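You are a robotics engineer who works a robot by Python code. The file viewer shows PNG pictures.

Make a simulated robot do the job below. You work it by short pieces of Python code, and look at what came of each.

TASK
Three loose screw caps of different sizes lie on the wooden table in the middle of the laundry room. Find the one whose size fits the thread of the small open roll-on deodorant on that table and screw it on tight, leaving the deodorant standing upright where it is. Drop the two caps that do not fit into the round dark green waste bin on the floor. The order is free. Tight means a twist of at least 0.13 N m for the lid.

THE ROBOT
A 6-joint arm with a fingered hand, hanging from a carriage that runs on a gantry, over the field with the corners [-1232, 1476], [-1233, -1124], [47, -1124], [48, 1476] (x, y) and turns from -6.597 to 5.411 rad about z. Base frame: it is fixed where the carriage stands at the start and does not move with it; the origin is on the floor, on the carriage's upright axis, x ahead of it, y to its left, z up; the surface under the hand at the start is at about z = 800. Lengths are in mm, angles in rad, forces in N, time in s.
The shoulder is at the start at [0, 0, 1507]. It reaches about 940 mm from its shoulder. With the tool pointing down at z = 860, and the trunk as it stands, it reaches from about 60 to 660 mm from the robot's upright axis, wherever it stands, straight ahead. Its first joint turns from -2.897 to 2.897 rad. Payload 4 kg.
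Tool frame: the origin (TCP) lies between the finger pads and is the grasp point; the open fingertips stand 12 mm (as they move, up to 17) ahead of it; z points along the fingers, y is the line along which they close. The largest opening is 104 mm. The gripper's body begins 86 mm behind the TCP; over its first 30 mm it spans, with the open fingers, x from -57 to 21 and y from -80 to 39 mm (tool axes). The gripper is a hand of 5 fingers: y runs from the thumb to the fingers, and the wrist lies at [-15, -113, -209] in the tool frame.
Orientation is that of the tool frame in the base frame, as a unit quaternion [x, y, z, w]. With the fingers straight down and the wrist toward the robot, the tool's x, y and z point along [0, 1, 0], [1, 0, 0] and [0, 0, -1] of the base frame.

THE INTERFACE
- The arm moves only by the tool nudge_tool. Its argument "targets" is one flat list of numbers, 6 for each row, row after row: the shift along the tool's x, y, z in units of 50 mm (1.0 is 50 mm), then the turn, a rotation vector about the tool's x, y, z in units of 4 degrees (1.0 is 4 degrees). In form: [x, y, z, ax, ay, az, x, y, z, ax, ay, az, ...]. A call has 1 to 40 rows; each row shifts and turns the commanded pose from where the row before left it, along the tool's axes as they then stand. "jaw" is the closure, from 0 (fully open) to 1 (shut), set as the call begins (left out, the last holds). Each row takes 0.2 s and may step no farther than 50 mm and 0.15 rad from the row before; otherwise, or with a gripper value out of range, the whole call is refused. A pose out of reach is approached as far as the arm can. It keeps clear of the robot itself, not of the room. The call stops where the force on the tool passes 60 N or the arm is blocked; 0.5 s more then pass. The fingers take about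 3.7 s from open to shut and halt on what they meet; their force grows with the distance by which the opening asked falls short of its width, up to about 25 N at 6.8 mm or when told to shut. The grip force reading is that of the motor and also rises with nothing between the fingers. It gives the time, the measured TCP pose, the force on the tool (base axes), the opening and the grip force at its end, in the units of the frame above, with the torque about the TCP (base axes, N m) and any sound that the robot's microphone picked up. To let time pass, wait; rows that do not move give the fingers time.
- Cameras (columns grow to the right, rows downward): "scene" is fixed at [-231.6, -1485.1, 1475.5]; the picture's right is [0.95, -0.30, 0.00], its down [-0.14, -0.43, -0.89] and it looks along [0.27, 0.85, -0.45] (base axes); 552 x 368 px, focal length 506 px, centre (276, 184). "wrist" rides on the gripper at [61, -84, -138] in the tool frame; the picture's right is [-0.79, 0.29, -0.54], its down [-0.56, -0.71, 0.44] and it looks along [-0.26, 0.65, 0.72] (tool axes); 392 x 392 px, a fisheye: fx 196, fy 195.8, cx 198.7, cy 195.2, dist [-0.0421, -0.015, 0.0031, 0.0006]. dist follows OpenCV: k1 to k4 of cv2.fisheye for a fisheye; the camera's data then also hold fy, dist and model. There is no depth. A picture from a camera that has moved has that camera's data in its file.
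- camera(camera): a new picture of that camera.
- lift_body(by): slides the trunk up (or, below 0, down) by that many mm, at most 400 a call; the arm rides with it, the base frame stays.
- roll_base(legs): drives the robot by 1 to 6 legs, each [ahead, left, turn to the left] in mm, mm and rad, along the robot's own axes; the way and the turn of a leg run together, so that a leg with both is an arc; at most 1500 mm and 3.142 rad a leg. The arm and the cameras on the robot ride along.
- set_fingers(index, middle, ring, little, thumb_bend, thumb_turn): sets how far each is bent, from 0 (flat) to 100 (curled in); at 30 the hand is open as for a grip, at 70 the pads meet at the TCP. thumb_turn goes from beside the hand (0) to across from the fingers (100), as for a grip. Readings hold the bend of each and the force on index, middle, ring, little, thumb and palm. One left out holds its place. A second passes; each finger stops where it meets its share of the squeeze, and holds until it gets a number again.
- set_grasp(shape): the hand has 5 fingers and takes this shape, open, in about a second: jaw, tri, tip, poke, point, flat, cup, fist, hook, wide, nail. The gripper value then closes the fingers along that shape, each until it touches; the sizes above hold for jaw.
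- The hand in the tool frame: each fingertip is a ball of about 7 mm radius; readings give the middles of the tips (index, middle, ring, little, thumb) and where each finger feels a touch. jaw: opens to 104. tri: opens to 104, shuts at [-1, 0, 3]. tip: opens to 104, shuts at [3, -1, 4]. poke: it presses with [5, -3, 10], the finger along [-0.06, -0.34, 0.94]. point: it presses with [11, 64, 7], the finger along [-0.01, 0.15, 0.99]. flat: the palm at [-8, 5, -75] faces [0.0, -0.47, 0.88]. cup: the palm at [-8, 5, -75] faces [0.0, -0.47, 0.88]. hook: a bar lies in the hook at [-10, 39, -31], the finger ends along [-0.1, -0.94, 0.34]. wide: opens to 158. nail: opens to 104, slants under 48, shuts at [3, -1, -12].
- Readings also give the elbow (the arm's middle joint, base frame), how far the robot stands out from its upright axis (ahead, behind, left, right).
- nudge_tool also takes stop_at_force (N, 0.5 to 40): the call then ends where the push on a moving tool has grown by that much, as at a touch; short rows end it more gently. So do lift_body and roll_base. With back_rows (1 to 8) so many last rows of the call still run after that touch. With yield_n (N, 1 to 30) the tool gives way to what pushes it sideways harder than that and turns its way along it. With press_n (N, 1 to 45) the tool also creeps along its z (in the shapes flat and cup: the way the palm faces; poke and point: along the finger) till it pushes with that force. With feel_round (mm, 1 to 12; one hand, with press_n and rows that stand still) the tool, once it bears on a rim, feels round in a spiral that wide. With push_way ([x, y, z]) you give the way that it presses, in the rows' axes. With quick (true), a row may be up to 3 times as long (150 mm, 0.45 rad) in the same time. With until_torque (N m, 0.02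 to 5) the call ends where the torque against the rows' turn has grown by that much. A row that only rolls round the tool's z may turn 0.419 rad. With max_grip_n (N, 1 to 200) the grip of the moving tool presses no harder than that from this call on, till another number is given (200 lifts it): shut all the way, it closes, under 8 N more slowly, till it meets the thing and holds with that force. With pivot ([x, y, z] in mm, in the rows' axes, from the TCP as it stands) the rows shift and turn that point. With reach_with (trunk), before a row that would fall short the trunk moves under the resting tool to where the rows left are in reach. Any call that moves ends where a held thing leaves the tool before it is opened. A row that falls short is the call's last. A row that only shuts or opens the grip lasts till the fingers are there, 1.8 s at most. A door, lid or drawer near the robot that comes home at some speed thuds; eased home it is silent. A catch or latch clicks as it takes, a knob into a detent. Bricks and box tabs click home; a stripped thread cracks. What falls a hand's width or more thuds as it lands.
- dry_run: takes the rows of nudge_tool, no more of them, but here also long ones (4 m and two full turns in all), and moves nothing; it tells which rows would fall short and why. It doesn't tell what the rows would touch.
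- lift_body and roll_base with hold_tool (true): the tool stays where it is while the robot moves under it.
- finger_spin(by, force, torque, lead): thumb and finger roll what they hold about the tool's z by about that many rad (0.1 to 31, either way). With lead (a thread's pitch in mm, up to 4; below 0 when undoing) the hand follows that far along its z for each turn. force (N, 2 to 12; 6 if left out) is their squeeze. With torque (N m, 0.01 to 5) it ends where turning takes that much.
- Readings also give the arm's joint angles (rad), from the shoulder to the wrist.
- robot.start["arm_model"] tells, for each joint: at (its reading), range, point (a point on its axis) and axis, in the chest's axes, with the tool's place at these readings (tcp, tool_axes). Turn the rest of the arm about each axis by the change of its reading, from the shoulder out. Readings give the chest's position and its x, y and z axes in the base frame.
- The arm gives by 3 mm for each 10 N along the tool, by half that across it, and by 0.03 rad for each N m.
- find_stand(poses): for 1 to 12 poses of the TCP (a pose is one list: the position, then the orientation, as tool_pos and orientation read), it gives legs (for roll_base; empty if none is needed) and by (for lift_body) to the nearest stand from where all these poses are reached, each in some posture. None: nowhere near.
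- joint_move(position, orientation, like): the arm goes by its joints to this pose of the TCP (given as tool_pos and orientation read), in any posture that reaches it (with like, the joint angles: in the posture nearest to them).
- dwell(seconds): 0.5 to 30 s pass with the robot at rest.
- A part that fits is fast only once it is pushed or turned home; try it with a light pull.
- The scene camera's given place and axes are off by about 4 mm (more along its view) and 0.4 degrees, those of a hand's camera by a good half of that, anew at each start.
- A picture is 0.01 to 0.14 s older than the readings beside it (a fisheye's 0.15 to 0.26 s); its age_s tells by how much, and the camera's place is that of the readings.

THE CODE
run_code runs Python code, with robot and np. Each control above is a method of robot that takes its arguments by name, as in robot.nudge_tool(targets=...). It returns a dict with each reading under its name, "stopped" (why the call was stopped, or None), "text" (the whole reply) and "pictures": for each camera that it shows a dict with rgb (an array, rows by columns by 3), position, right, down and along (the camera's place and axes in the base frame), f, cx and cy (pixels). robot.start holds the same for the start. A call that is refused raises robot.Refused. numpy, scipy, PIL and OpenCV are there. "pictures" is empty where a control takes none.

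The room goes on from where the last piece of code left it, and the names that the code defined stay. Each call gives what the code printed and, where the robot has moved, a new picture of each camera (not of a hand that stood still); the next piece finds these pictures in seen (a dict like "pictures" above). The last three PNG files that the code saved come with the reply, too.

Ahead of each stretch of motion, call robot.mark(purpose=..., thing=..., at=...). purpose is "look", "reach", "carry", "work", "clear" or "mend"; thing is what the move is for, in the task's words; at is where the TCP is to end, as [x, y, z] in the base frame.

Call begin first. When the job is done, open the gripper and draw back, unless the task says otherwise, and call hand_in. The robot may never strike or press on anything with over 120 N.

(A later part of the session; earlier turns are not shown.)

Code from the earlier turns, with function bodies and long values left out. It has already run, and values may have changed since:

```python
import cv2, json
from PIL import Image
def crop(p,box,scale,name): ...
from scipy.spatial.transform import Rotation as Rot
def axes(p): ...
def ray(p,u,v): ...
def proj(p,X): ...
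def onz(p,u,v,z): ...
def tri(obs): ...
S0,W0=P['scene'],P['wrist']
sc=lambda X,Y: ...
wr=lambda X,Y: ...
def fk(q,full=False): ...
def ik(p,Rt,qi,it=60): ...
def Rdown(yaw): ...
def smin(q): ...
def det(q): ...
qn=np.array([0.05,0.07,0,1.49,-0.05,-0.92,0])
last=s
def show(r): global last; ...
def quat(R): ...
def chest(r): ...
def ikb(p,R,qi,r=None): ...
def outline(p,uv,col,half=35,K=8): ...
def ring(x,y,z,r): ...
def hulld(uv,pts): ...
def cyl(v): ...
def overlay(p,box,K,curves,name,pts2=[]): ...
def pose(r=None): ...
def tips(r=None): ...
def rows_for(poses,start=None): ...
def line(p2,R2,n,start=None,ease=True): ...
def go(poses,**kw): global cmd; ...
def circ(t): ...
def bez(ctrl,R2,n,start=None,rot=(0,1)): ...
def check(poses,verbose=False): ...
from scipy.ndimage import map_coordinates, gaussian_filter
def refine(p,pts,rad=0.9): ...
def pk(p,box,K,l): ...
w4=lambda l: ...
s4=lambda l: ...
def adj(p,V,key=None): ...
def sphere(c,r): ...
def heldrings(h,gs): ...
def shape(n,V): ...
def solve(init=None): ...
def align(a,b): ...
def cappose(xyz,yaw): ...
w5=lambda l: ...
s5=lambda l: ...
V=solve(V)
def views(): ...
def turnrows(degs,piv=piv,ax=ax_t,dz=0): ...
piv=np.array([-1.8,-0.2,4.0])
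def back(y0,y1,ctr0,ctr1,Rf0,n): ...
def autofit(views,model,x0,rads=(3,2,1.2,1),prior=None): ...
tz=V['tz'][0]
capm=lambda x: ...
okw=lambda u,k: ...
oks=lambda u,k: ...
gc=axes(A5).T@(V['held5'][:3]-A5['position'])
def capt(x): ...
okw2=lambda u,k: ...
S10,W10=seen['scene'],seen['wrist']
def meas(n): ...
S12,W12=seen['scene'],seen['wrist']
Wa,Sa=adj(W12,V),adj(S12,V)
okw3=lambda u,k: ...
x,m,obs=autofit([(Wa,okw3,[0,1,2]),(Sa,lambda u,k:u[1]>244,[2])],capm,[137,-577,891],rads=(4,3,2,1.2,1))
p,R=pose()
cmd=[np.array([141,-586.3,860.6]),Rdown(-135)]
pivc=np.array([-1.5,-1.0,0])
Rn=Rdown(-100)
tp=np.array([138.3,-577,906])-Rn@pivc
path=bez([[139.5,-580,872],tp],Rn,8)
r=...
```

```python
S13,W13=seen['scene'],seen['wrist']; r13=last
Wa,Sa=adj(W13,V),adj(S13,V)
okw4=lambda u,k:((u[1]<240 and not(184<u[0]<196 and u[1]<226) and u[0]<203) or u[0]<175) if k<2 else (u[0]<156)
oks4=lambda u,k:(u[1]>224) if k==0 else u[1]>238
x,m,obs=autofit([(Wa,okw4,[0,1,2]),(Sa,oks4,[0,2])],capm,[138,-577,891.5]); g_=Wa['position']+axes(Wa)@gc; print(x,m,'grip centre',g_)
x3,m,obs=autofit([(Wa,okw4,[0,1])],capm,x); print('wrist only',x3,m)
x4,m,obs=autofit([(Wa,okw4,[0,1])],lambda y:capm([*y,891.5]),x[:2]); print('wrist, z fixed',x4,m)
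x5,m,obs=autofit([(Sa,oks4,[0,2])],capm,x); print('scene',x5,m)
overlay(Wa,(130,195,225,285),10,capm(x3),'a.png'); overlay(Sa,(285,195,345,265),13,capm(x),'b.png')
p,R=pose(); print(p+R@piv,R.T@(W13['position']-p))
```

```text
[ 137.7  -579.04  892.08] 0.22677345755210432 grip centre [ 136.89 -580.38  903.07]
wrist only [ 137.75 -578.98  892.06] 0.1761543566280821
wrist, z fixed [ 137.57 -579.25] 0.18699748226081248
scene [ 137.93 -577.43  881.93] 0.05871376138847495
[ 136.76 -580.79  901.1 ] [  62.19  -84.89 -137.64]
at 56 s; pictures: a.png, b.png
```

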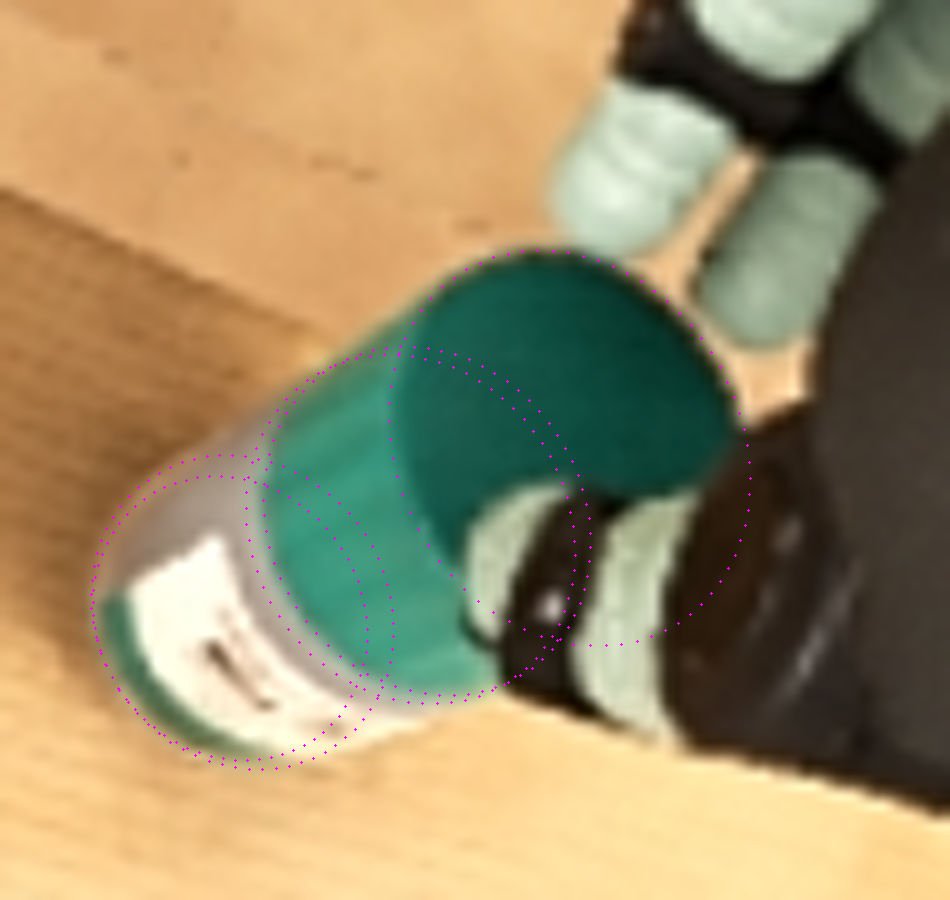

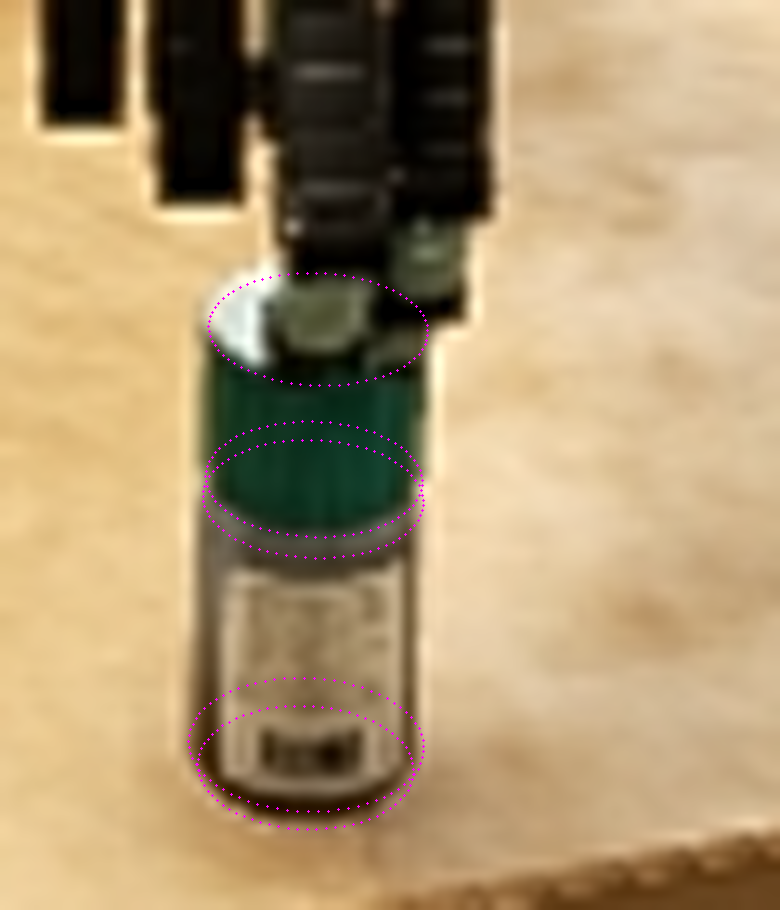

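```python
inw=np.array([-0.205,0.979,0]); dn=np.array([0,0,-1.]); Rn=cmd[1]
b0=cmd[0]+[0.4,1.5,-3.5]
robot.mark(purpose='work',thing='green screw cap',at=[139,-580,899])
r=go([(b0,Rn)]+[(b0+(dn+0.5*inw)*d,Rn) for d in (3,6,9,9,9)]); print(r['text']); print(circ(r['touch']))
```

```text
{'stopped': None, 'clock': 57.3, 'tool_pos': [140.0, -578.9, 904.6], 'orientation': [0.996, -0.086, 0.001, 0.001], 'contact_force': [-0.3, 0.8, 22.5], 'ft_torque': [0.37, -0.03, -0.03], 'opening': 22.4, 'gripper_force': 0.0, 'bend': [61.0, 61.0, 95.0, 96.0, 61.0, 100.0], 'finger forces': [0.0, 3.3, 0.1, 0.0, 19.0, 0.0], 'fingertips': [[6.5, 18.0, 3.8], [-9.8, 19.0, 3.0], [-25.3, -8.2, -54.9], [-42.1, -9.6, -62.3], [0.2, -19.4, 3.2]], 'joint angles': [1.166, 0.063, 0.0, 1.562, 0.616, -0.97, -0.047], 'chest position': [38.6, -105.5, 1507.9], 'robot x, y, heading': [39.7, -106.3, -0.005]}
clock: 57.3
tool_pos: [140.0, -578.9, 904.6]
orientation: [0.996, -0.086, 0.001, 0.001]
contact_force: [-0.3, 0.8, 22.5]
mean force: [-0.02, 1.2, 22.52]
ft_torque: [0.37, -0.03, -0.03]
opening: 22.4
gripper_force: 0.0
shape: tri
bend: [61.0, 61.0, 95.0, 96.0, 61.0, 100.0]
finger forces: [0.0, 3.3, 0.1, 0.0, 19.0, 0.0]
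fingertips: [[6.5, 18.0, 3.8], [-9.8, 19.0, 3.0], [-25.3, -8.2, -54.9], [-42.1, -9.6, -62.3], [0.2, -19.4, 3.2]]
touch: [-, [-7.3, 16.0, 11.4], -, -, [-1.0, -20.9, 10.8]]
joint angles: [1.166, 0.063, 0.0, 1.562, 0.616, -0.97, -0.047]
elbow: [63.6, -160.8, 1134.9]
joints allow a turn about the tool's z of: [0.873, -2.094]
trunk travel left (down, up): [-537.0, 61.0]
robot x, y, heading: [39.7, -106.3, -0.005]
stands out: [310.0, 94.0, 94.0, 532.0]
chest position: [38.6, -105.5, 1507.9]
chest axes: [[1.0, 0.0, 0.0002], [0.0, 1.0, -0.001], [-0.0002, 0.001, 1.0]]
(array([-39.46,  -8.48]), np.float64(40.41709589180247))
at 57 s; pictures: scene, wrist
```

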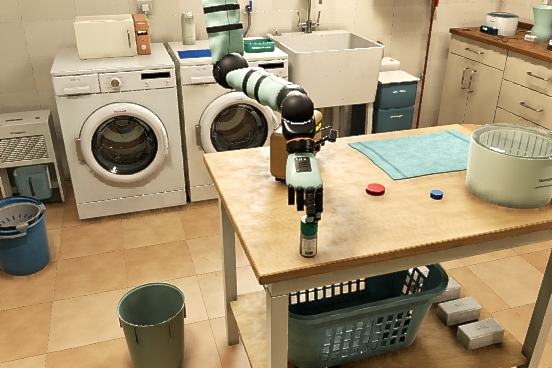

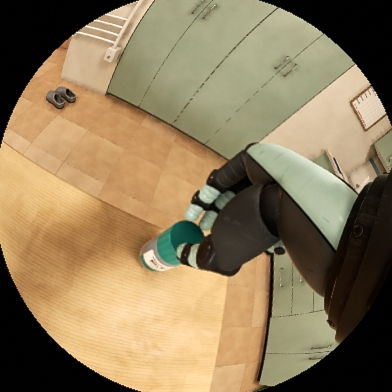

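```python
pt=np.array([-2.3,-2.0,11.0])
def tilt(rv,d=0,extra=np.zeros(3)):
    p,R=cmd; R2=R@Rot.from_rotvec(np.radians(rv)).as_matrix(); return (p+R@pt-R2@pt+(dn+0.5*inw)*d+extra,R2)
g=tilt([1.4,-1.0,0])
r=go([g]*3); print(r['mean force'],r['touch'])
crop(robot.camera(camera='scene')['pictures']['scene'],(285,195,345,265),13,'b.png')
crop(robot.camera(camera='wrist')['pictures']['wrist'],(130,195,225,285),10,'a.png')
```

```text
{'stopped': None, 'clock': 58.1, 'tool_pos': [139.2, -580.9, 903.8], 'orientation': [0.996, -0.087, -0.005, -0.008], 'contact_force': [-1.7, -0.5, 20.4], 'ft_torque': [0.11, 0.11, 0.0], 'opening': 23.2, 'gripper_force': 0.1, 'bend': [61.0, 62.0, 95.0, 96.0, 60.0, 100.0], 'finger forces': [0.0, 10.1, 0.1, 0.1, 11.0, 0.1], 'fingertips': [[6.5, 18.0, 3.8], [-10.2, 17.5, 3.0], [-25.3, -8.2, -54.9], [-42.1, -9.6, -62.3], [-0.9, -20.6, 3.2]], 'joint angles': [1.159, 0.082, 0.0, 1.546, 0.649, -0.988, -0.075], 'chest position': [38.5, -105.7, 1507.8], 'robot x, y, heading': [39.7, -106.3, -0.005]}
[-1.06, 0.0, 22.07] [None, [-6.5, 15.2, 10.9], None, None, [-2.3, -21.9, 11.1]]
at 58 s; pictures: scene, wrist, b.png, a.png
```

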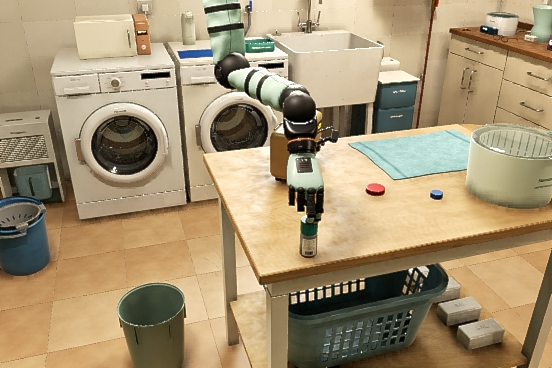

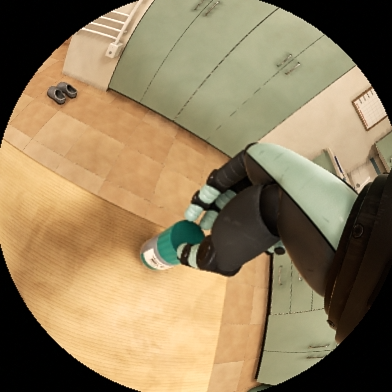

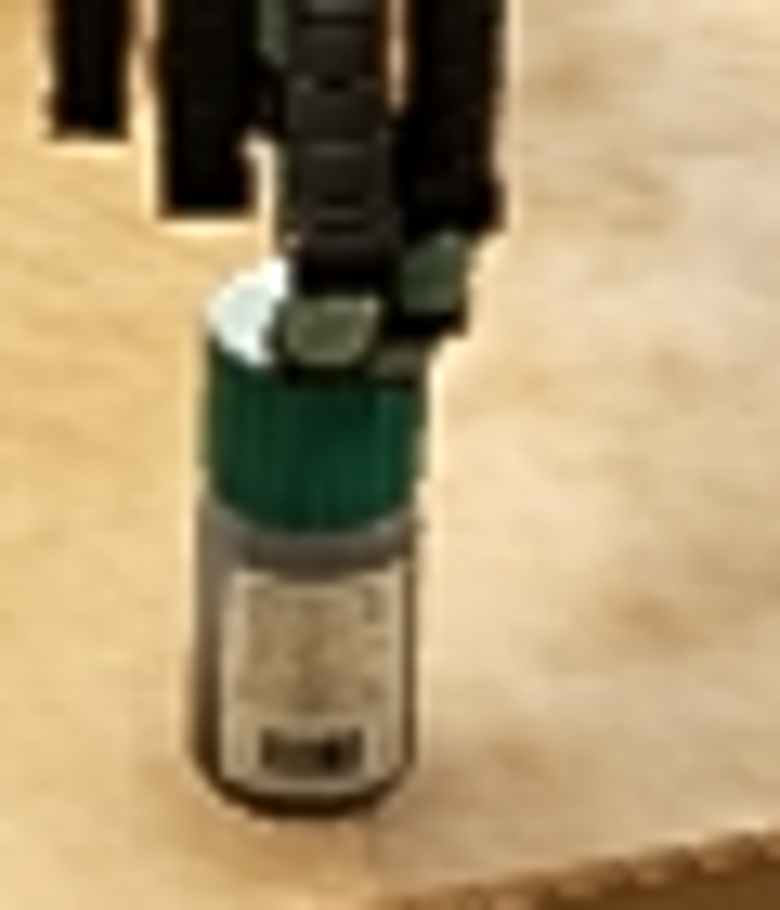

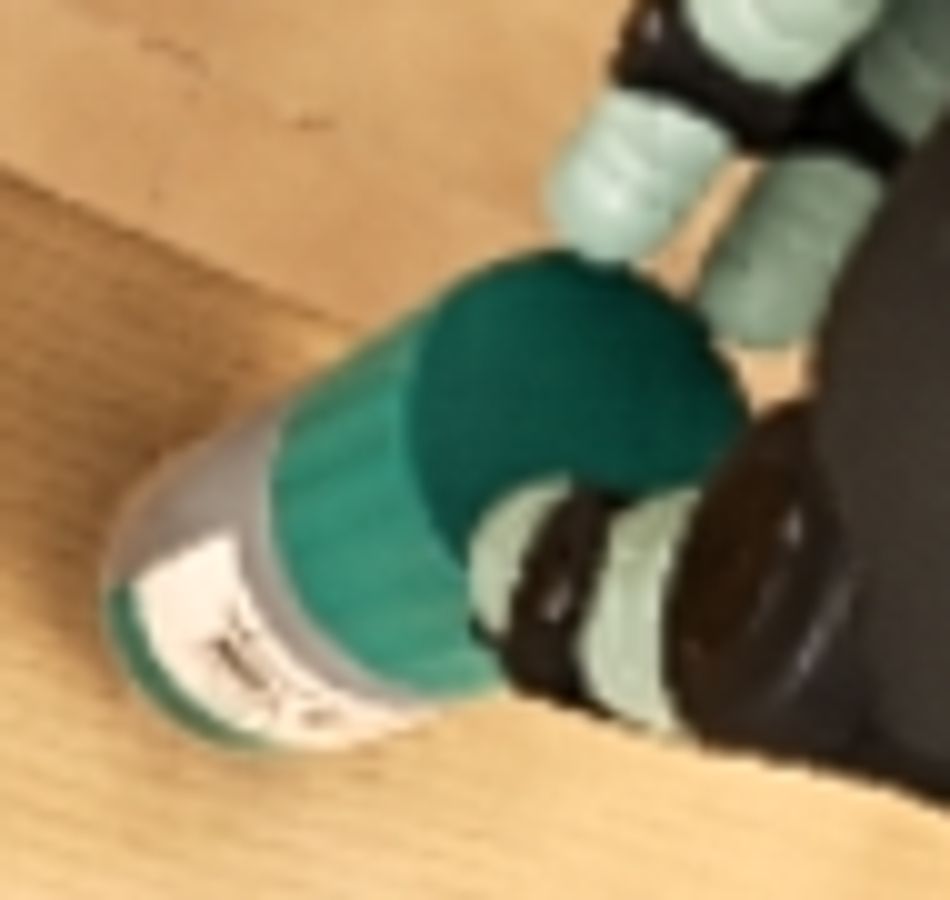

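```python
pt=np.array([-4.0,-3.0,11.0])
path=[tilt([0.7*f,0,0],9*f,np.array([-0.4,0,0])*f) for f in (0.25,0.5,0.75,1,1,1)]
r=go(path); print(r['mean force'],r['touch'])
crop(robot.camera(camera='scene')['pictures']['scene'],(285,195,345,265),13,'b.png')
crop(robot.camera(camera='wrist')['pictures']['wrist'],(130,195,225,285),10,'a.png')
```

```text
{'stopped': None, 'clock': 59.5, 'tool_pos': [139.2, -581.3, 904.0], 'orientation': [0.996, -0.086, -0.006, -0.01], 'contact_force': [-0.9, 0.2, 38.0], 'ft_torque': [0.27, 0.13, 0.0], 'opening': 21.1, 'gripper_force': 0.2, 'bend': [61.0, 63.0, 95.0, 96.0, 62.0, 100.0], 'finger forces': [0.0, 17.0, 0.0, 0.0, 22.2, 0.0], 'fingertips': [[6.5, 18.0, 3.8], [-9.7, 17.3, 2.8], [-25.3, -8.2, -54.9], [-42.1, -9.6, -62.3], [-0.9, -20.6, 3.2]], 'joint angles': [1.159, 0.082, 0.0, 1.545, 0.651, -0.991, -0.08], 'chest position': [39.3, -104.9, 1506.6], 'robot x, y, heading': [39.7, -106.3, -0.005]}
[-1.66, 0.53, 38.85] [None, [-7.1, 14.9, 10.4], None, None, [-1.4, -23.7, 12.0]]
at 60 s; pictures: scene, wrist, b.png, a.png
```

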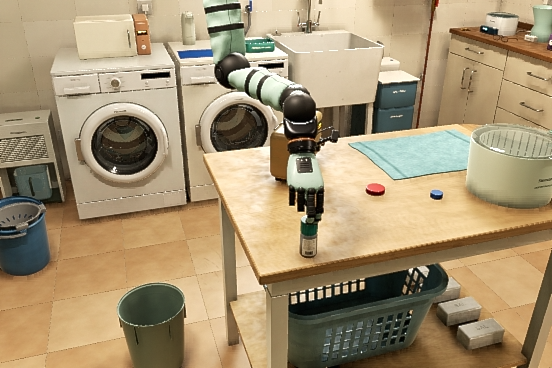

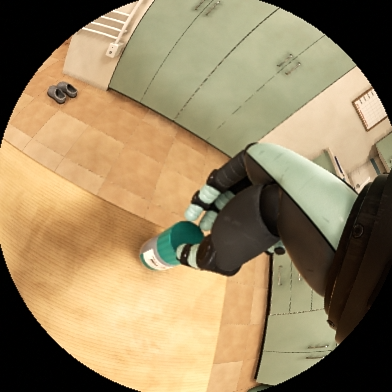

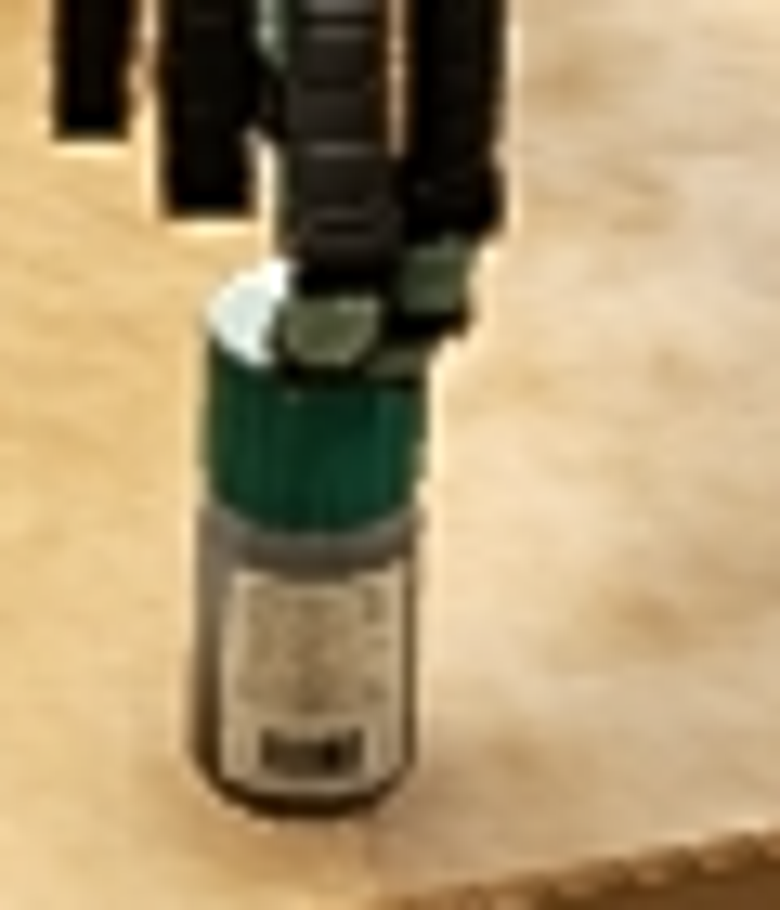

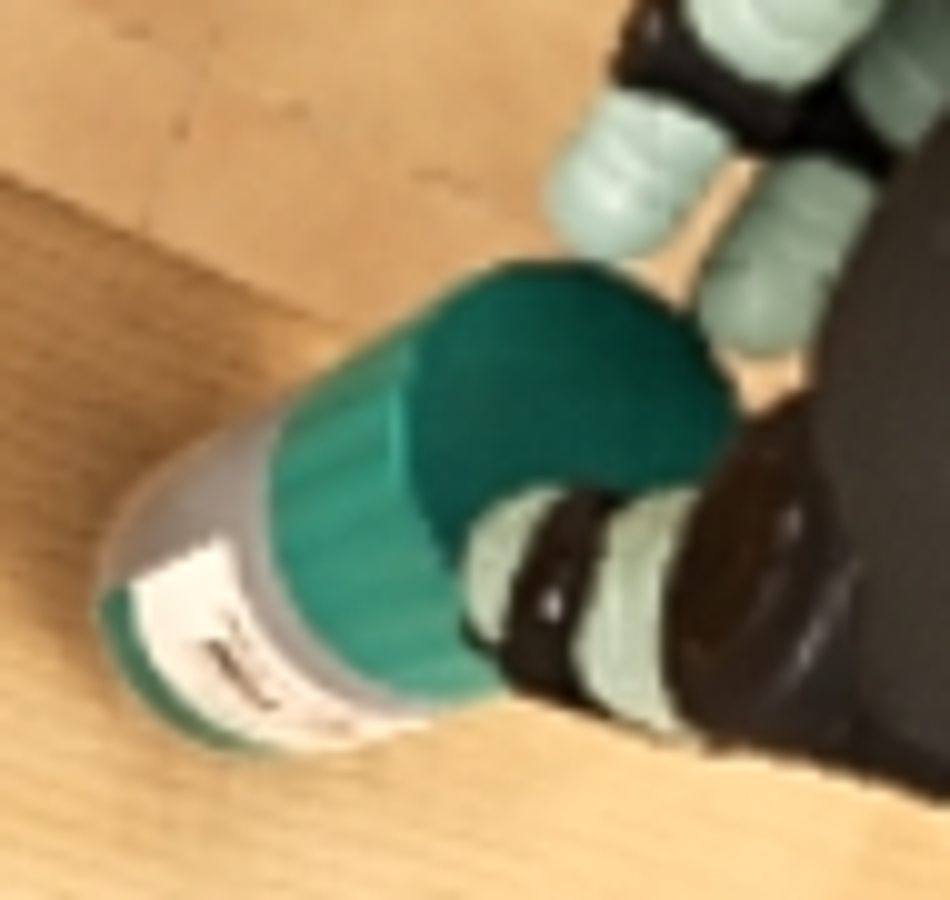

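```python
def yawrows(degs):
    p,R=cmd; o=[];a=0
    for d in degs:
        a+=d; R2=Rot.from_rotvec([0,0,-np.radians(a)]).as_matrix()@R; o.append((p+R@pt-R2@pt,R2))
    return o
pt=np.array([-4.0,-3.7,11.0]); cmd_before=list(cmd)
r=go(yawrows([2]*10),until_torque=0.2); print(r['text'])
r=meas(2)
p,R=pose(); print('yaw',np.degrees(np.arctan2(R[1,1],R[0,1])))
crop(robot.camera(camera='scene')['pictures']['scene'],(285,195,345,265),13,'b.png')
crop(robot.camera(camera='wrist')['pictures']['wrist'],(130,195,225,285),10,'a.png')
```

```text
{'stopped': 'stopped in row 5: the torque grew by the amount asked; the commanded pose is now the measured one', 'clock': 61.4, 'tool_pos': [141.4, -581.8, 907.4], 'orientation': [0.989, -0.148, -0.008, 0.002], 'contact_force': [-1.4, 0.5, 11.1], 'ft_torque': [-0.25, 0.14, -0.04], 'opening': 17.0, 'gripper_force': 0.0, 'bend': [61.0, 57.0, 95.0, 96.0, 63.0, 99.0], 'finger forces': [0.0, 11.1, 0.0, 0.0, 0.0, 0.0], 'fingertips': [[6.5, 18.0, 3.8], [-10.4, 20.3, 7.3], [-25.3, -8.2, -54.9], [-42.1, -9.6, -62.3], [4.2, -14.4, 1.8]], 'joint angles': [1.091, 0.117, 0.0, 1.51, 0.85, -0.958, -0.093], 'chest position': [38.3, -104.6, 1506.2], 'robot x, y, heading': [39.7, -106.3, -0.005]}
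clock: 61.4
tool_pos: [141.4, -581.8, 907.4]
orientation: [0.989, -0.148, -0.008, 0.002]
contact_force: [-1.4, 0.5, 11.1]
ft_torque: [-0.25, 0.14, -0.04]
opening: 17.0
gripper_force: 0.0
shape: tri
bend: [61.0, 57.0, 95.0, 96.0, 63.0, 99.0]
finger forces: [0.0, 11.1, 0.0, 0.0, 0.0, 0.0]
fingertips: [[6.5, 18.0, 3.8], [-10.4, 20.3, 7.3], [-25.3, -8.2, -54.9], [-42.1, -9.6, -62.3], [4.2, -14.4, 1.8]]
touch: [-, [-7.0, 19.9, 14.7], -, -, -]
joint angles: [1.091, 0.117, 0.0, 1.51, 0.85, -0.958, -0.093]
elbow: [75.4, -178.6, 1138.1]
joints allow a turn about the tool's z of: [0.698, -2.094]
trunk travel left (down, up): [-537.0, 61.0]
robot x, y, heading: [39.7, -106.3, -0.005]
stands out: [310.0, 96.0, 95.0, 531.0]
chest position: [38.3, -104.6, 1506.2]
chest axes: [[1.0, -0.0001, 0.0], [0.0001, 1.0, -0.0007], [0.0, 0.0007, 1.0]]
stopped in row 5: the torque grew by the amount asked; the commanded pose is now the measured one
clock: 61.4
tool_pos: [141.4, -581.8, 907.4]
orientation: [0.989, -0.148, -0.008, 0.002]
contact_force: [-1.4, 0.5, 11.1]
ft_torque: [-0.25, 0.14, -0.04]
opening: 17.0
gripper_force: 0.0
shape: tri
bend: [61.0, 57.0, 95.0, 96.0, 63.0, 99.0]
finger forces: [0.0, 11.1, 0.0, 0.0, 0.0, 0.0]
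fingertips: [[6.5, 18.0, 3.8], [-10.4, 20.3, 7.3], [-25.3, -8.2, -54.9], [-42.1, -9.6, -62.3], [4.2, -14.4, 1.8]]
touch: [-, [-7.0, 19.9, 14.7], -, -, -]
joint angles: [1.091, 0.117, 0.0, 1.51, 0.85, -0.958, -0.093]
elbow: [75.4, -178.6, 1138.1]
joints allow a turn about the tool's z of: [0.698, -2.094]
trunk travel left (down, up): [-537.0, 61.0]
robot x, y, heading: [39.7, -106.3, -0.005]
stands out: [310.0, 96.0, 95.0, 531.0]
chest position: [38.3, -104.6, 1506.2]
chest axes: [[1.0, -0.0001, 0.0], [0.0001, 1.0, -0.0007], [0.0, 0.0007, 1.0]]
stopped in row 5: the torque grew by the amount asked; the commanded pose is now the measured one
{'stopped': None, 'clock': 62.6, 'tool_pos': [139.1, -580.9, 904.7], 'orientation': [0.989, -0.15, -0.006, -0.003], 'contact_force': [0.7, -0.4, 5.6], 'ft_torque': [-0.06, 0.03, -0.02], 'opening': 21.9, 'gripper_force': 0.2, 'bend': [61.0, 61.0, 95.0, 96.0, 61.0, 100.0], 'finger forces': [0.1, 4.8, 0.0, 0.0, 0.4, 0.0], 'fingertips': [[6.5, 18.0, 3.8], [-10.0, 18.7, 3.6], [-25.3, -8.2, -54.9], [-42.1, -9.6, -62.3], [-0.4, -18.7, 3.1]], 'joint angles': [1.096, 0.12, 0.0, 1.499, 0.845, -0.962, -0.084], 'chest position': [38.3, -104.4, 1506.6], 'robot x, y, heading': [39.7, -106.3, -0.005]}
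[ 0.01 -0.02] [-75.  40.  -5.] [-0.03 -0.18  6.26] [-19.09   1.8 ]
yaw -107.24996766038764
at 63 s; pictures: scene, wrist, b.png, a.png
```

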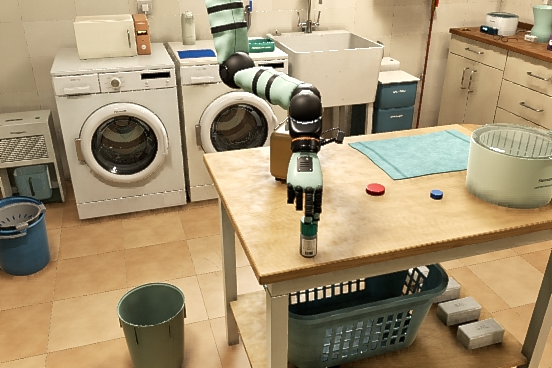

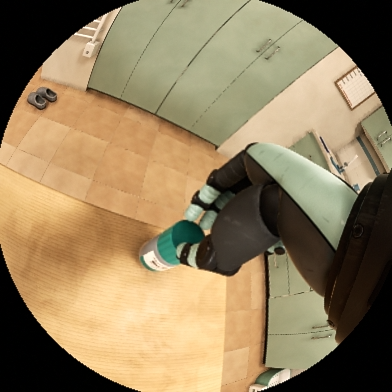

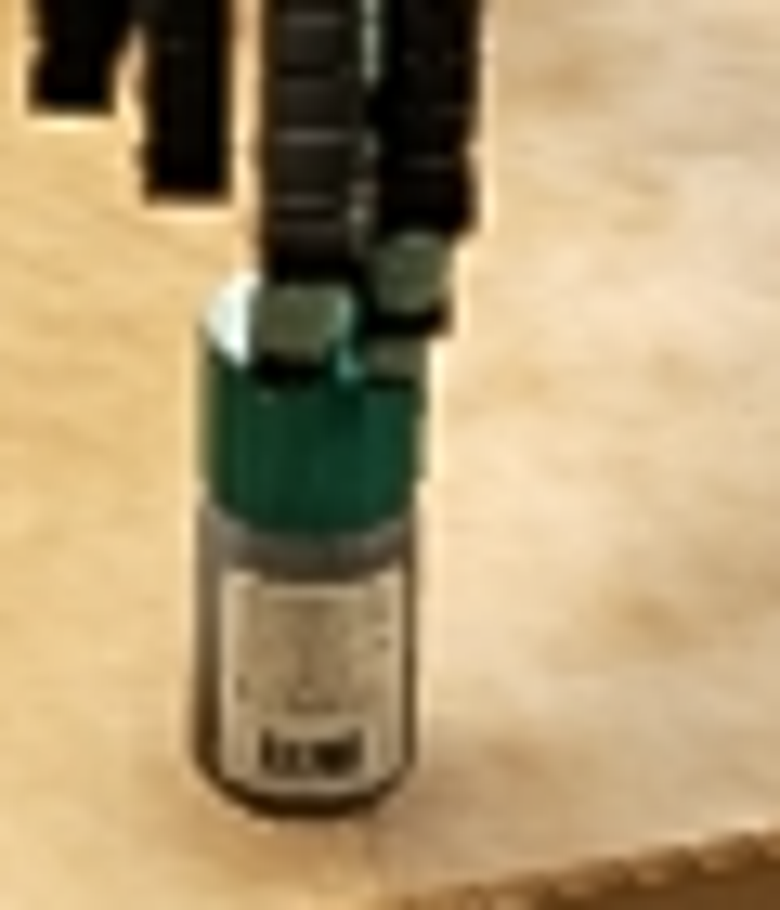

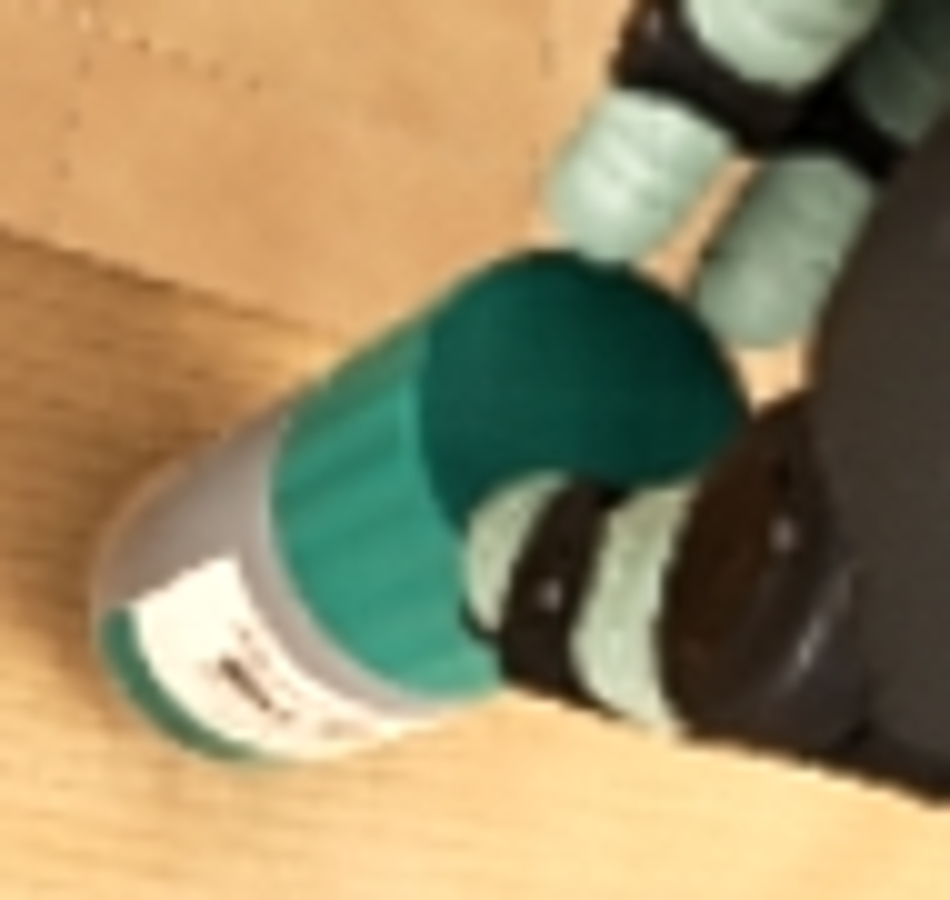

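```python
S14,W14=seen['scene'],seen['wrist']; r14=last
def unwrap(Wa,x):
    cam=Wa['position']; a0=np.degrees(np.arctan2(cam[1]-x[1],cam[0]-x[0]))
    A=np.radians(np.arange(-50,130,0.2)); Z=np.arange(x[2]+1,815,-0.25)
    rr=np.where(Z>x[2]-30.7,19.05,np.interp(Z,[tz+5,tz+57],[21.1,19.4]))
    X=np.stack([x[0]+rr[:,None]*np.cos(A),x[1]+rr[:,None]*np.sin(A),Z[:,None]+0*A],-1)
    uv=(proj(Wa,X.reshape(-1,3))-0.5).reshape(len(Z),len(A),2).astype(np.float32)
    return cv2.remap(Wa['rgb'],uv[...,0],uv[...,1],cv2.INTER_CUBIC)[:300],a0
ims=[]
for W_,x0_,ok in ((W10,[142,-589,892],okw2),(W13,[137.7,-579,892],okw4),(W14,[137.7,-579,892],okw4)):
    Wa=adj(W_,V); x,m,_=autofit([(Wa,ok,[0,1])],lambda y:capm([*y,892.]),x0_[:2],rads=(4,3,2,1.2,1)); x=[*x,892.]; u,a0=unwrap(Wa,x); print(x,m,a0); ims.append(u)
big=np.vstack(ims).astype(float)
for i in range(3):
    c=big[300*i+10:300*i+120].mean(2); c=c/gaussian_filter(c,(0,50)); big[300*i+10:300*i+120]=np.clip(128+(c[...,None]-1)*900,0,255)
Image.fromarray(big.astype(np.uint8)).save('a.png')
```

```text
[np.float64(142.60308789530254), np.float64(-590.1693535546318), 892.0] 0.12380014700141828 -14.467472872157717
[np.float64(137.73287270564342), np.float64(-579.0056572172867), 892.0] 0.16753542211979244 44.24663482332307
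[np.float64(137.16685298958794), np.float64(-579.9731489788943), 892.0] 0.22786272603840985 35.51671373909861
at 63 s; pictures: a.png
```

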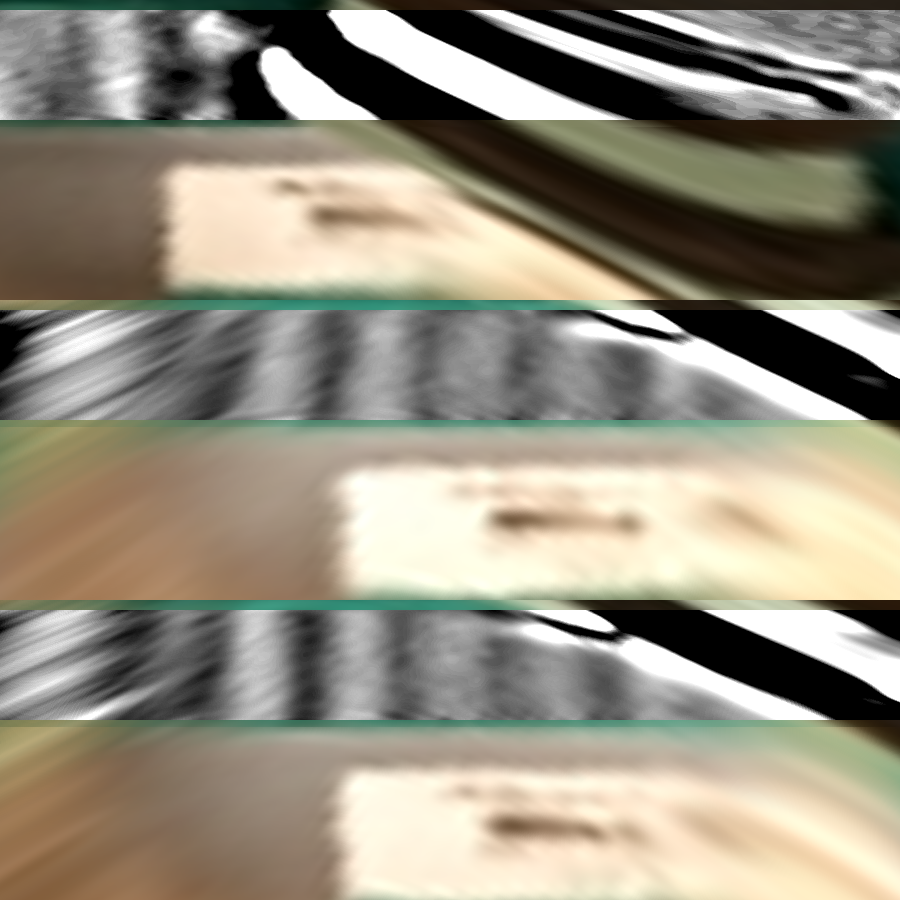

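```python
Sa=adj(S0,V)
crop(S0,(255,90,345,195),9,'a.png')
print('radio',[onz(Sa,a[0]/2,a[1]/2,801) for a in [(548,362),(590,367),(640,315)]])
A_,B_,C_=[onz(Sa,a[0]/2,a[1]/2,801) for a in [(542,360),(590,369),(642,315)]]
rad=np.array([A_+(B_-A_)*u+(C_-B_)*v+[0,0,z] for u in np.linspace(0,1,5) for v in np.linspace(0,1,12) for z in (0,60,120,165)]+[(A_+B_)/2+(C_-B_)*v+[0,0,200] for v in np.linspace(0.1,0.9,10)])
overlay(Sa,(255,90,345,195),9,[rad],'a.png')
print('table',[onz(Sa,a[0]/2,a[1]/2,801) for a in [(408,310),(520,555)]])
rim=np.array([(140,320),(170,235),(250,160),(350,115),(460,98),(570,118),(650,175),(680,245),(650,330),(570,395),(450,443),(340,456),(240,440),(170,395)])/8+[100,270]
for z in (260,300,340):
    X=np.array([onz(Sa,*u,z) for u in rim]); print(z,circ(X))
print('tub',[onz(Sa,a[0]/2,a[1]/2,801) for a in [(933,372),(960,400),(1040,416)]])
def links(q,c,C=np.eye(3)):
    x,R,ps,As=fk(q,True); P_=[ps[2],ps[3],ps[4],ps[5],x+R@[-15,-30,-100]]
    L=np.vstack([np.linspace(P_[i],P_[i+1],10) for i in range(4)]+[[x+R@[61,-84,-138]],[x],[x+R@[0,-40,-50]]]); return L@C.T+c
for yaw in (-60,-45,-31,-20,-10):
    q,e=ikb([433.4,-345.1,815],Rdown(yaw),qn+[0.55,0,0,0,0,0,0]); L=links(q,chest(last)[0]); d=np.linalg.norm(L[:,None]-rad[None],axis=2).min(1); print(yaw,q,round(e,4),d.min().round(),L[d.argmin()])
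```

```text
radio [array([ 175.02, -187.75,  801.  ]), array([ 229.72, -223.37,  801.  ]), array([373.06, -67.31, 801.  ])]
table [array([  9.18,  74.48, 801.  ]), array([   4.65, -631.18,  801.  ])]
260 (array([-230.21,   31.27]), np.float64(121.86720170644291))
300 (array([-230.14,  -18.8 ]), np.float64(117.87135030202619))
340 (array([-230.06,  -68.87]), np.float64(113.8754988976089))
tub [array([ 704.98, -396.25,  801.  ]), array([ 687.17, -481.34,  801.  ]), array([ 760.78, -553.18,  801.  ])]
-60 [ 0.31  0.06  0.    1.27  0.58 -0.74  0.21] 0.0 69.0 [ 267.38 -178.43 1060.56]
-45 [ 0.45  0.01  0.    1.33  0.26 -0.71  0.09] 0.0 67.0 [ 238.92 -202.3  1060.86]
-31 [ 0.6   0.01  0.    1.34 -0.05 -0.71 -0.02] 0.0 74.0 [ 220.99 -230.14 1061.11]
-20 [ 0.71  0.04  0.    1.31 -0.29 -0.71 -0.1 ] 0.0 89.0 [ 193.56 -238.73 1071.35]
-10 [ 0.8   0.08  0.    1.25 -0.49 -0.72 -0.18] 0.0 105.0 [ 192.44 -262.6  1071.93]
at 63 s; pictures: a.png
```

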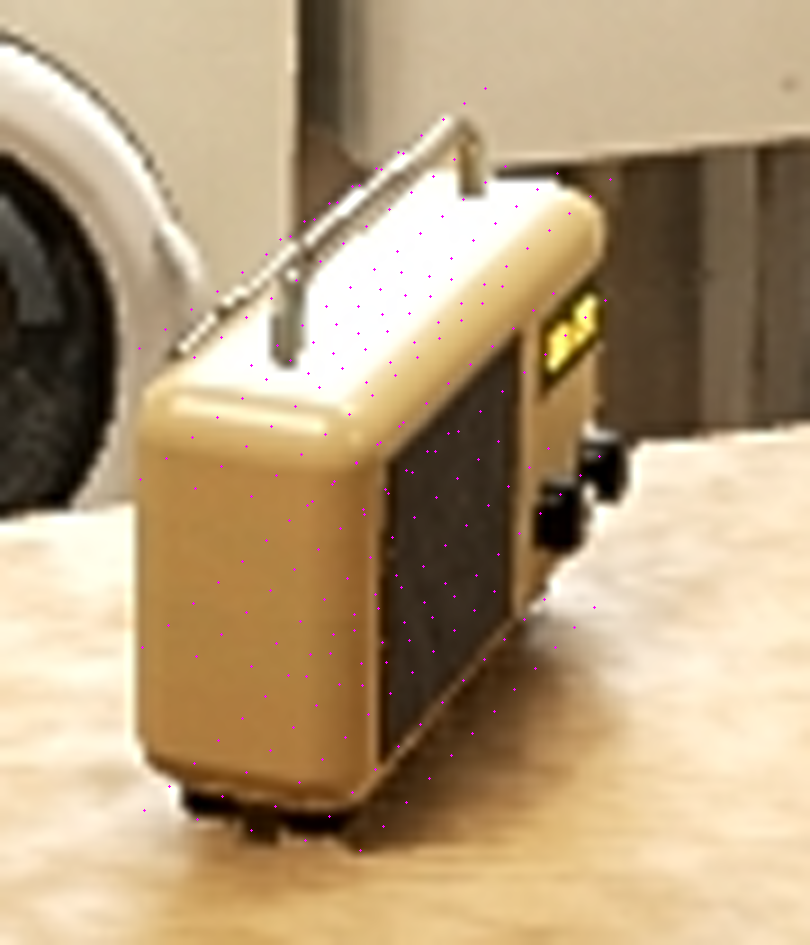

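```python
cmd=list(pose())
def clear(path):
    q=np.array(last['joint angles']); o=[]
    for p,R in path:
        q,e=ikb(p,R,q); L=links(q,*chest(last)); o.append(np.linalg.norm(L[:,None]-rad[None],axis=2).min())
    rw=np.array(rows_for(path)).reshape(-1,6)
    print('radio',np.round(o),'max step',np.linalg.norm(rw[:,:3],axis=1).max()*50,np.linalg.norm(rw[:,3:],axis=1).max()*4); return min(o)
up=[(cmd[0]+[0,0,8],cmd[1]),(cmd[0]+[0,0,20],cmd[1])]
path=up+bez([[160,-570,945],[420,-400,930],[434,-343.5,850]],Rdown(-10),15,start=up[-1],rot=(0,1))
if check(path) and clear(path)>90:
    robot.mark(purpose='reach',thing='red screw cap',at=[434,-343.5,815])
    r=go(path,jaw=0.25)
```

```text
ik 0.0001 0.186 [ 0.81  0.05  0.    1.4  -0.55 -0.83 -0.1 ] every row is in reach
fingertips at the last pose, as now bent (base frame): [[453.0, -338.0, 844.0], [451.0, -355.0, 844.0], [422.0, -366.0, 903.0], [417.0, -382.0, 910.0], [415.0, -339.0, 845.0]]
radio [175. 178. 176. 174. 170. 165. 161. 158. 155. 151. 147. 142. 136. 130. 124. 119. 117.] max step 33.44194428984334 8.104227259659513
{'stopped': None, 'clock': 66.5, 'tool_pos': [434.2, -340.2, 848.4], 'orientation': [0.766, 0.642, 0.003, -0.001], 'contact_force': [-0.4, -0.1, -0.8], 'ft_torque': [-0.01, 0.01, 0.03], 'opening': 78.8, 'gripper_force': 0.0, 'bend': [40.0, 40.0, 95.0, 96.0, 40.0, 99.0], 'finger forces': [0.1, 0.1, 0.1, 0.1, 0.1, 0.1], 'fingertips': [[10.2, 46.1, 4.1], [-10.2, 46.0, 4.2], [-25.3, -8.2, -54.9], [-42.1, -9.6, -62.3], [0.1, -47.2, 3.0]], 'joint angles': [0.806, 0.052, 0.0, 1.395, -0.557, -0.819, -0.098], 'chest position': [38.3, -104.2, 1506.6], 'robot x, y, heading': [39.7, -106.3, -0.005]}
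at 66 s; pictures: scene, wrist
```

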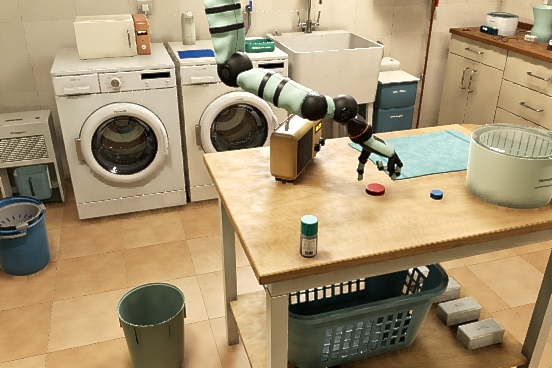

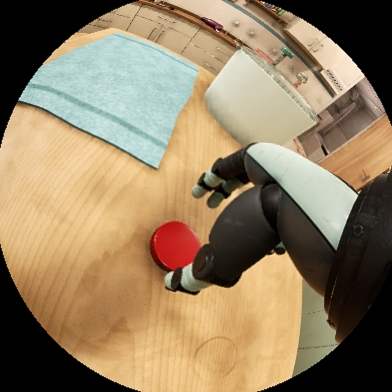

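```python
Wa=adj(seen['wrist'],V)
mdl=lambda x:[cyl([x[0],x[1],x[2],13.4,26.5]),ring(x[0],x[1],x[2]+13.4,26.5)]
x,m,obs=autofit([(Wa,lambda u,k:(u[1]<240 or u[0]<163),[0])],mdl,[433.4,-345,800.5]); print(x,m,'grip centre',Wa['position']+axes(Wa)@gc)
x2,m,obs=autofit([(Wa,lambda u,k:(u[1]<240 or u[0]<163),[0])],lambda y:mdl([*y,800.5]),[433.4,-345]); print(x2,m)
overlay(Wa,(135,165,245,300),7,mdl(x),'a.png'); crop(seen['scene'],(285,200,335,265),14,'b.png')
```

```text
[ 433.54 -344.36  798.46] 0.194503223118204 grip centre [ 435.02 -343.68  844.65]
[ 432.64 -343.91] 0.1211111948848469
at 66 s; pictures: a.png, b.png
```

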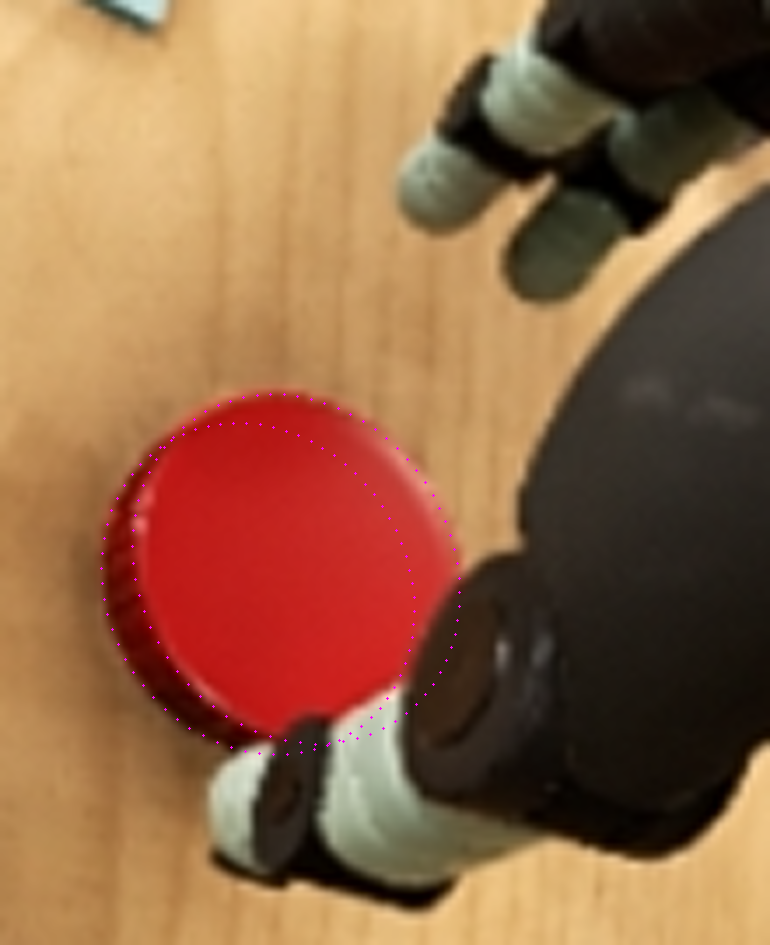

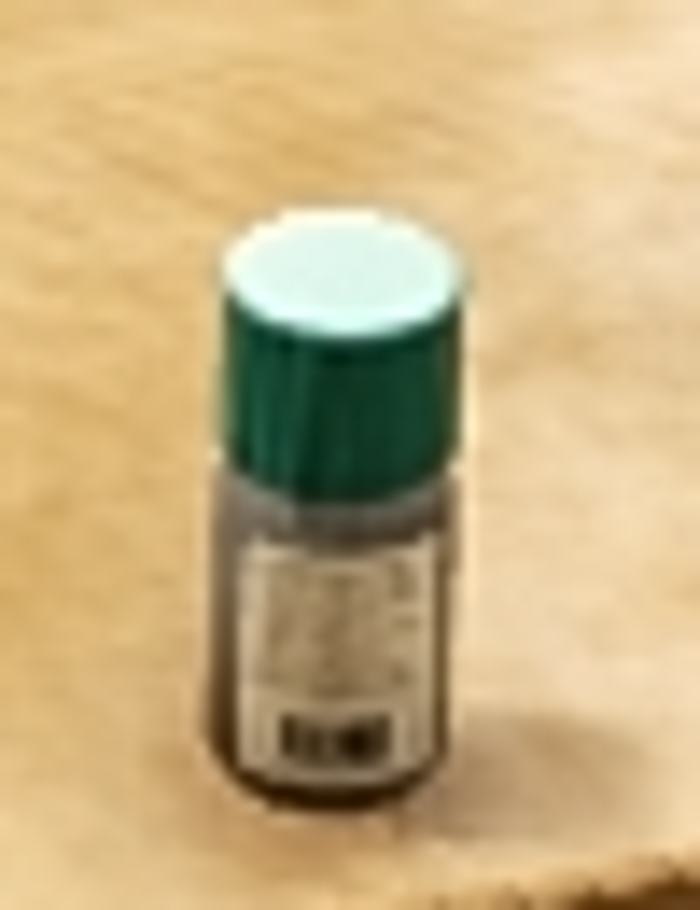

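```python
b=cmd[0].copy(); Rc=cmd[1]
robot.mark(purpose='reach',thing='red screw cap',at=[432,-343,812])
r=go([(b+[-2.2,-1.7,-z],Rc) for z in (5,10,15,20,25,29,32,34,35.5)],stop_at_force=3)
if r['tool_pos'][2]<818:
    r=go([tuple(cmd)]*4,jaw=1.0,max_grip_n=8); print(r['text'])
crop(robot.camera(camera='scene')['pictures']['scene'],(345,150,415,210),12,'b.png')
crop(robot.camera(camera='wrist')['pictures']['wrist'],(135,165,245,300),7,'a.png')
```

```text
{'stopped': None, 'clock': 68.7, 'tool_pos': [432.4, -342.3, 814.2], 'orientation': [0.767, 0.642, 0.003, -0.001], 'contact_force': [-0.1, 0.5, 0.9], 'ft_torque': [-0.02, 0.0, 0.01], 'opening': 78.8, 'gripper_force': 0.0, 'bend': [40.0, 40.0, 95.0, 96.0, 40.0, 99.0], 'finger forces': [0.0, 0.1, 0.0, 0.0, 0.1, 0.0], 'fingertips': [[10.2, 46.1, 4.1], [-10.2, 46.0, 4.2], [-25.3, -8.2, -54.9], [-42.1, -9.6, -62.3], [0.1, -47.2, 3.0]], 'joint angles': [0.806, 0.079, 0.0, 1.246, -0.497, -0.712, -0.182], 'chest position': [38.3, -104.2, 1506.6], 'robot x, y, heading': [39.7, -106.3, -0.005]}
{'stopped': None, 'clock': 71.3, 'tool_pos': [432.3, -342.3, 814.3], 'orientation': [0.767, 0.642, 0.003, -0.001], 'contact_force': [0.5, 0.0, -0.6], 'ft_torque': [0.02, -0.01, -0.02], 'opening': 46.2, 'gripper_force': 8.3, 'bend': [53.0, 53.0, 100.0, 100.0, 51.0, 100.0], 'finger forces': [3.1, 4.5, 0.0, 0.0, 7.4, 0.0], 'fingertips': [[7.6, 29.1, 4.5], [-10.4, 29.2, 4.5], [-26.3, -7.3, -62.5], [-42.1, -10.3, -68.0], [-0.3, -34.5, 3.5]], 'joint angles': [0.806, 0.079, 0.0, 1.248, -0.497, -0.714, -0.182], 'chest position': [38.3, -104.2, 1506.6], 'robot x, y, heading': [39.7, -106.3, -0.005]}
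clock: 71.3
tool_pos: [432.3, -342.3, 814.3]
orientation: [0.767, 0.642, 0.003, -0.001]
contact_force: [0.5, 0.0, -0.6]
mean force: [-0.02, -0.19, 0.51]
ft_torque: [0.02, -0.01, -0.02]
opening: 46.2
gripper_force: 8.3
shape: tri
bend: [53.0, 53.0, 100.0, 100.0, 51.0, 100.0]
finger forces: [3.1, 4.5, 0.0, 0.0, 7.4, 0.0]
fingertips: [[7.6, 29.1, 4.5], [-10.4, 29.2, 4.5], [-26.3, -7.3, -62.5], [-42.1, -10.3, -68.0], [-0.3, -34.5, 3.5]]
touch: [[6.6, 24.2, 3.4], [-9.2, 24.2, 4.0], -, -, [1.5, -27.6, 3.7]]
joint angles: [0.806, 0.079, 0.0, 1.248, -0.497, -0.714, -0.182]
elbow: [83.4, -151.8, 1134.4]
joints allow a turn about the tool's z of: [1.92, -0.873]
trunk travel left (down, up): [-537.0, 61.0]
robot x, y, heading: [39.7, -106.3, -0.005]
stands out: [456.0, 100.0, 100.0, 306.0]
chest position: [38.3, -104.2, 1506.6]
chest axes: [[1.0, -0.0001, 0.0], [0.0001, 1.0, 0.0], [0.0, 0.0, 1.0]]
at 71 s; pictures: scene, wrist, b.png, a.png
```

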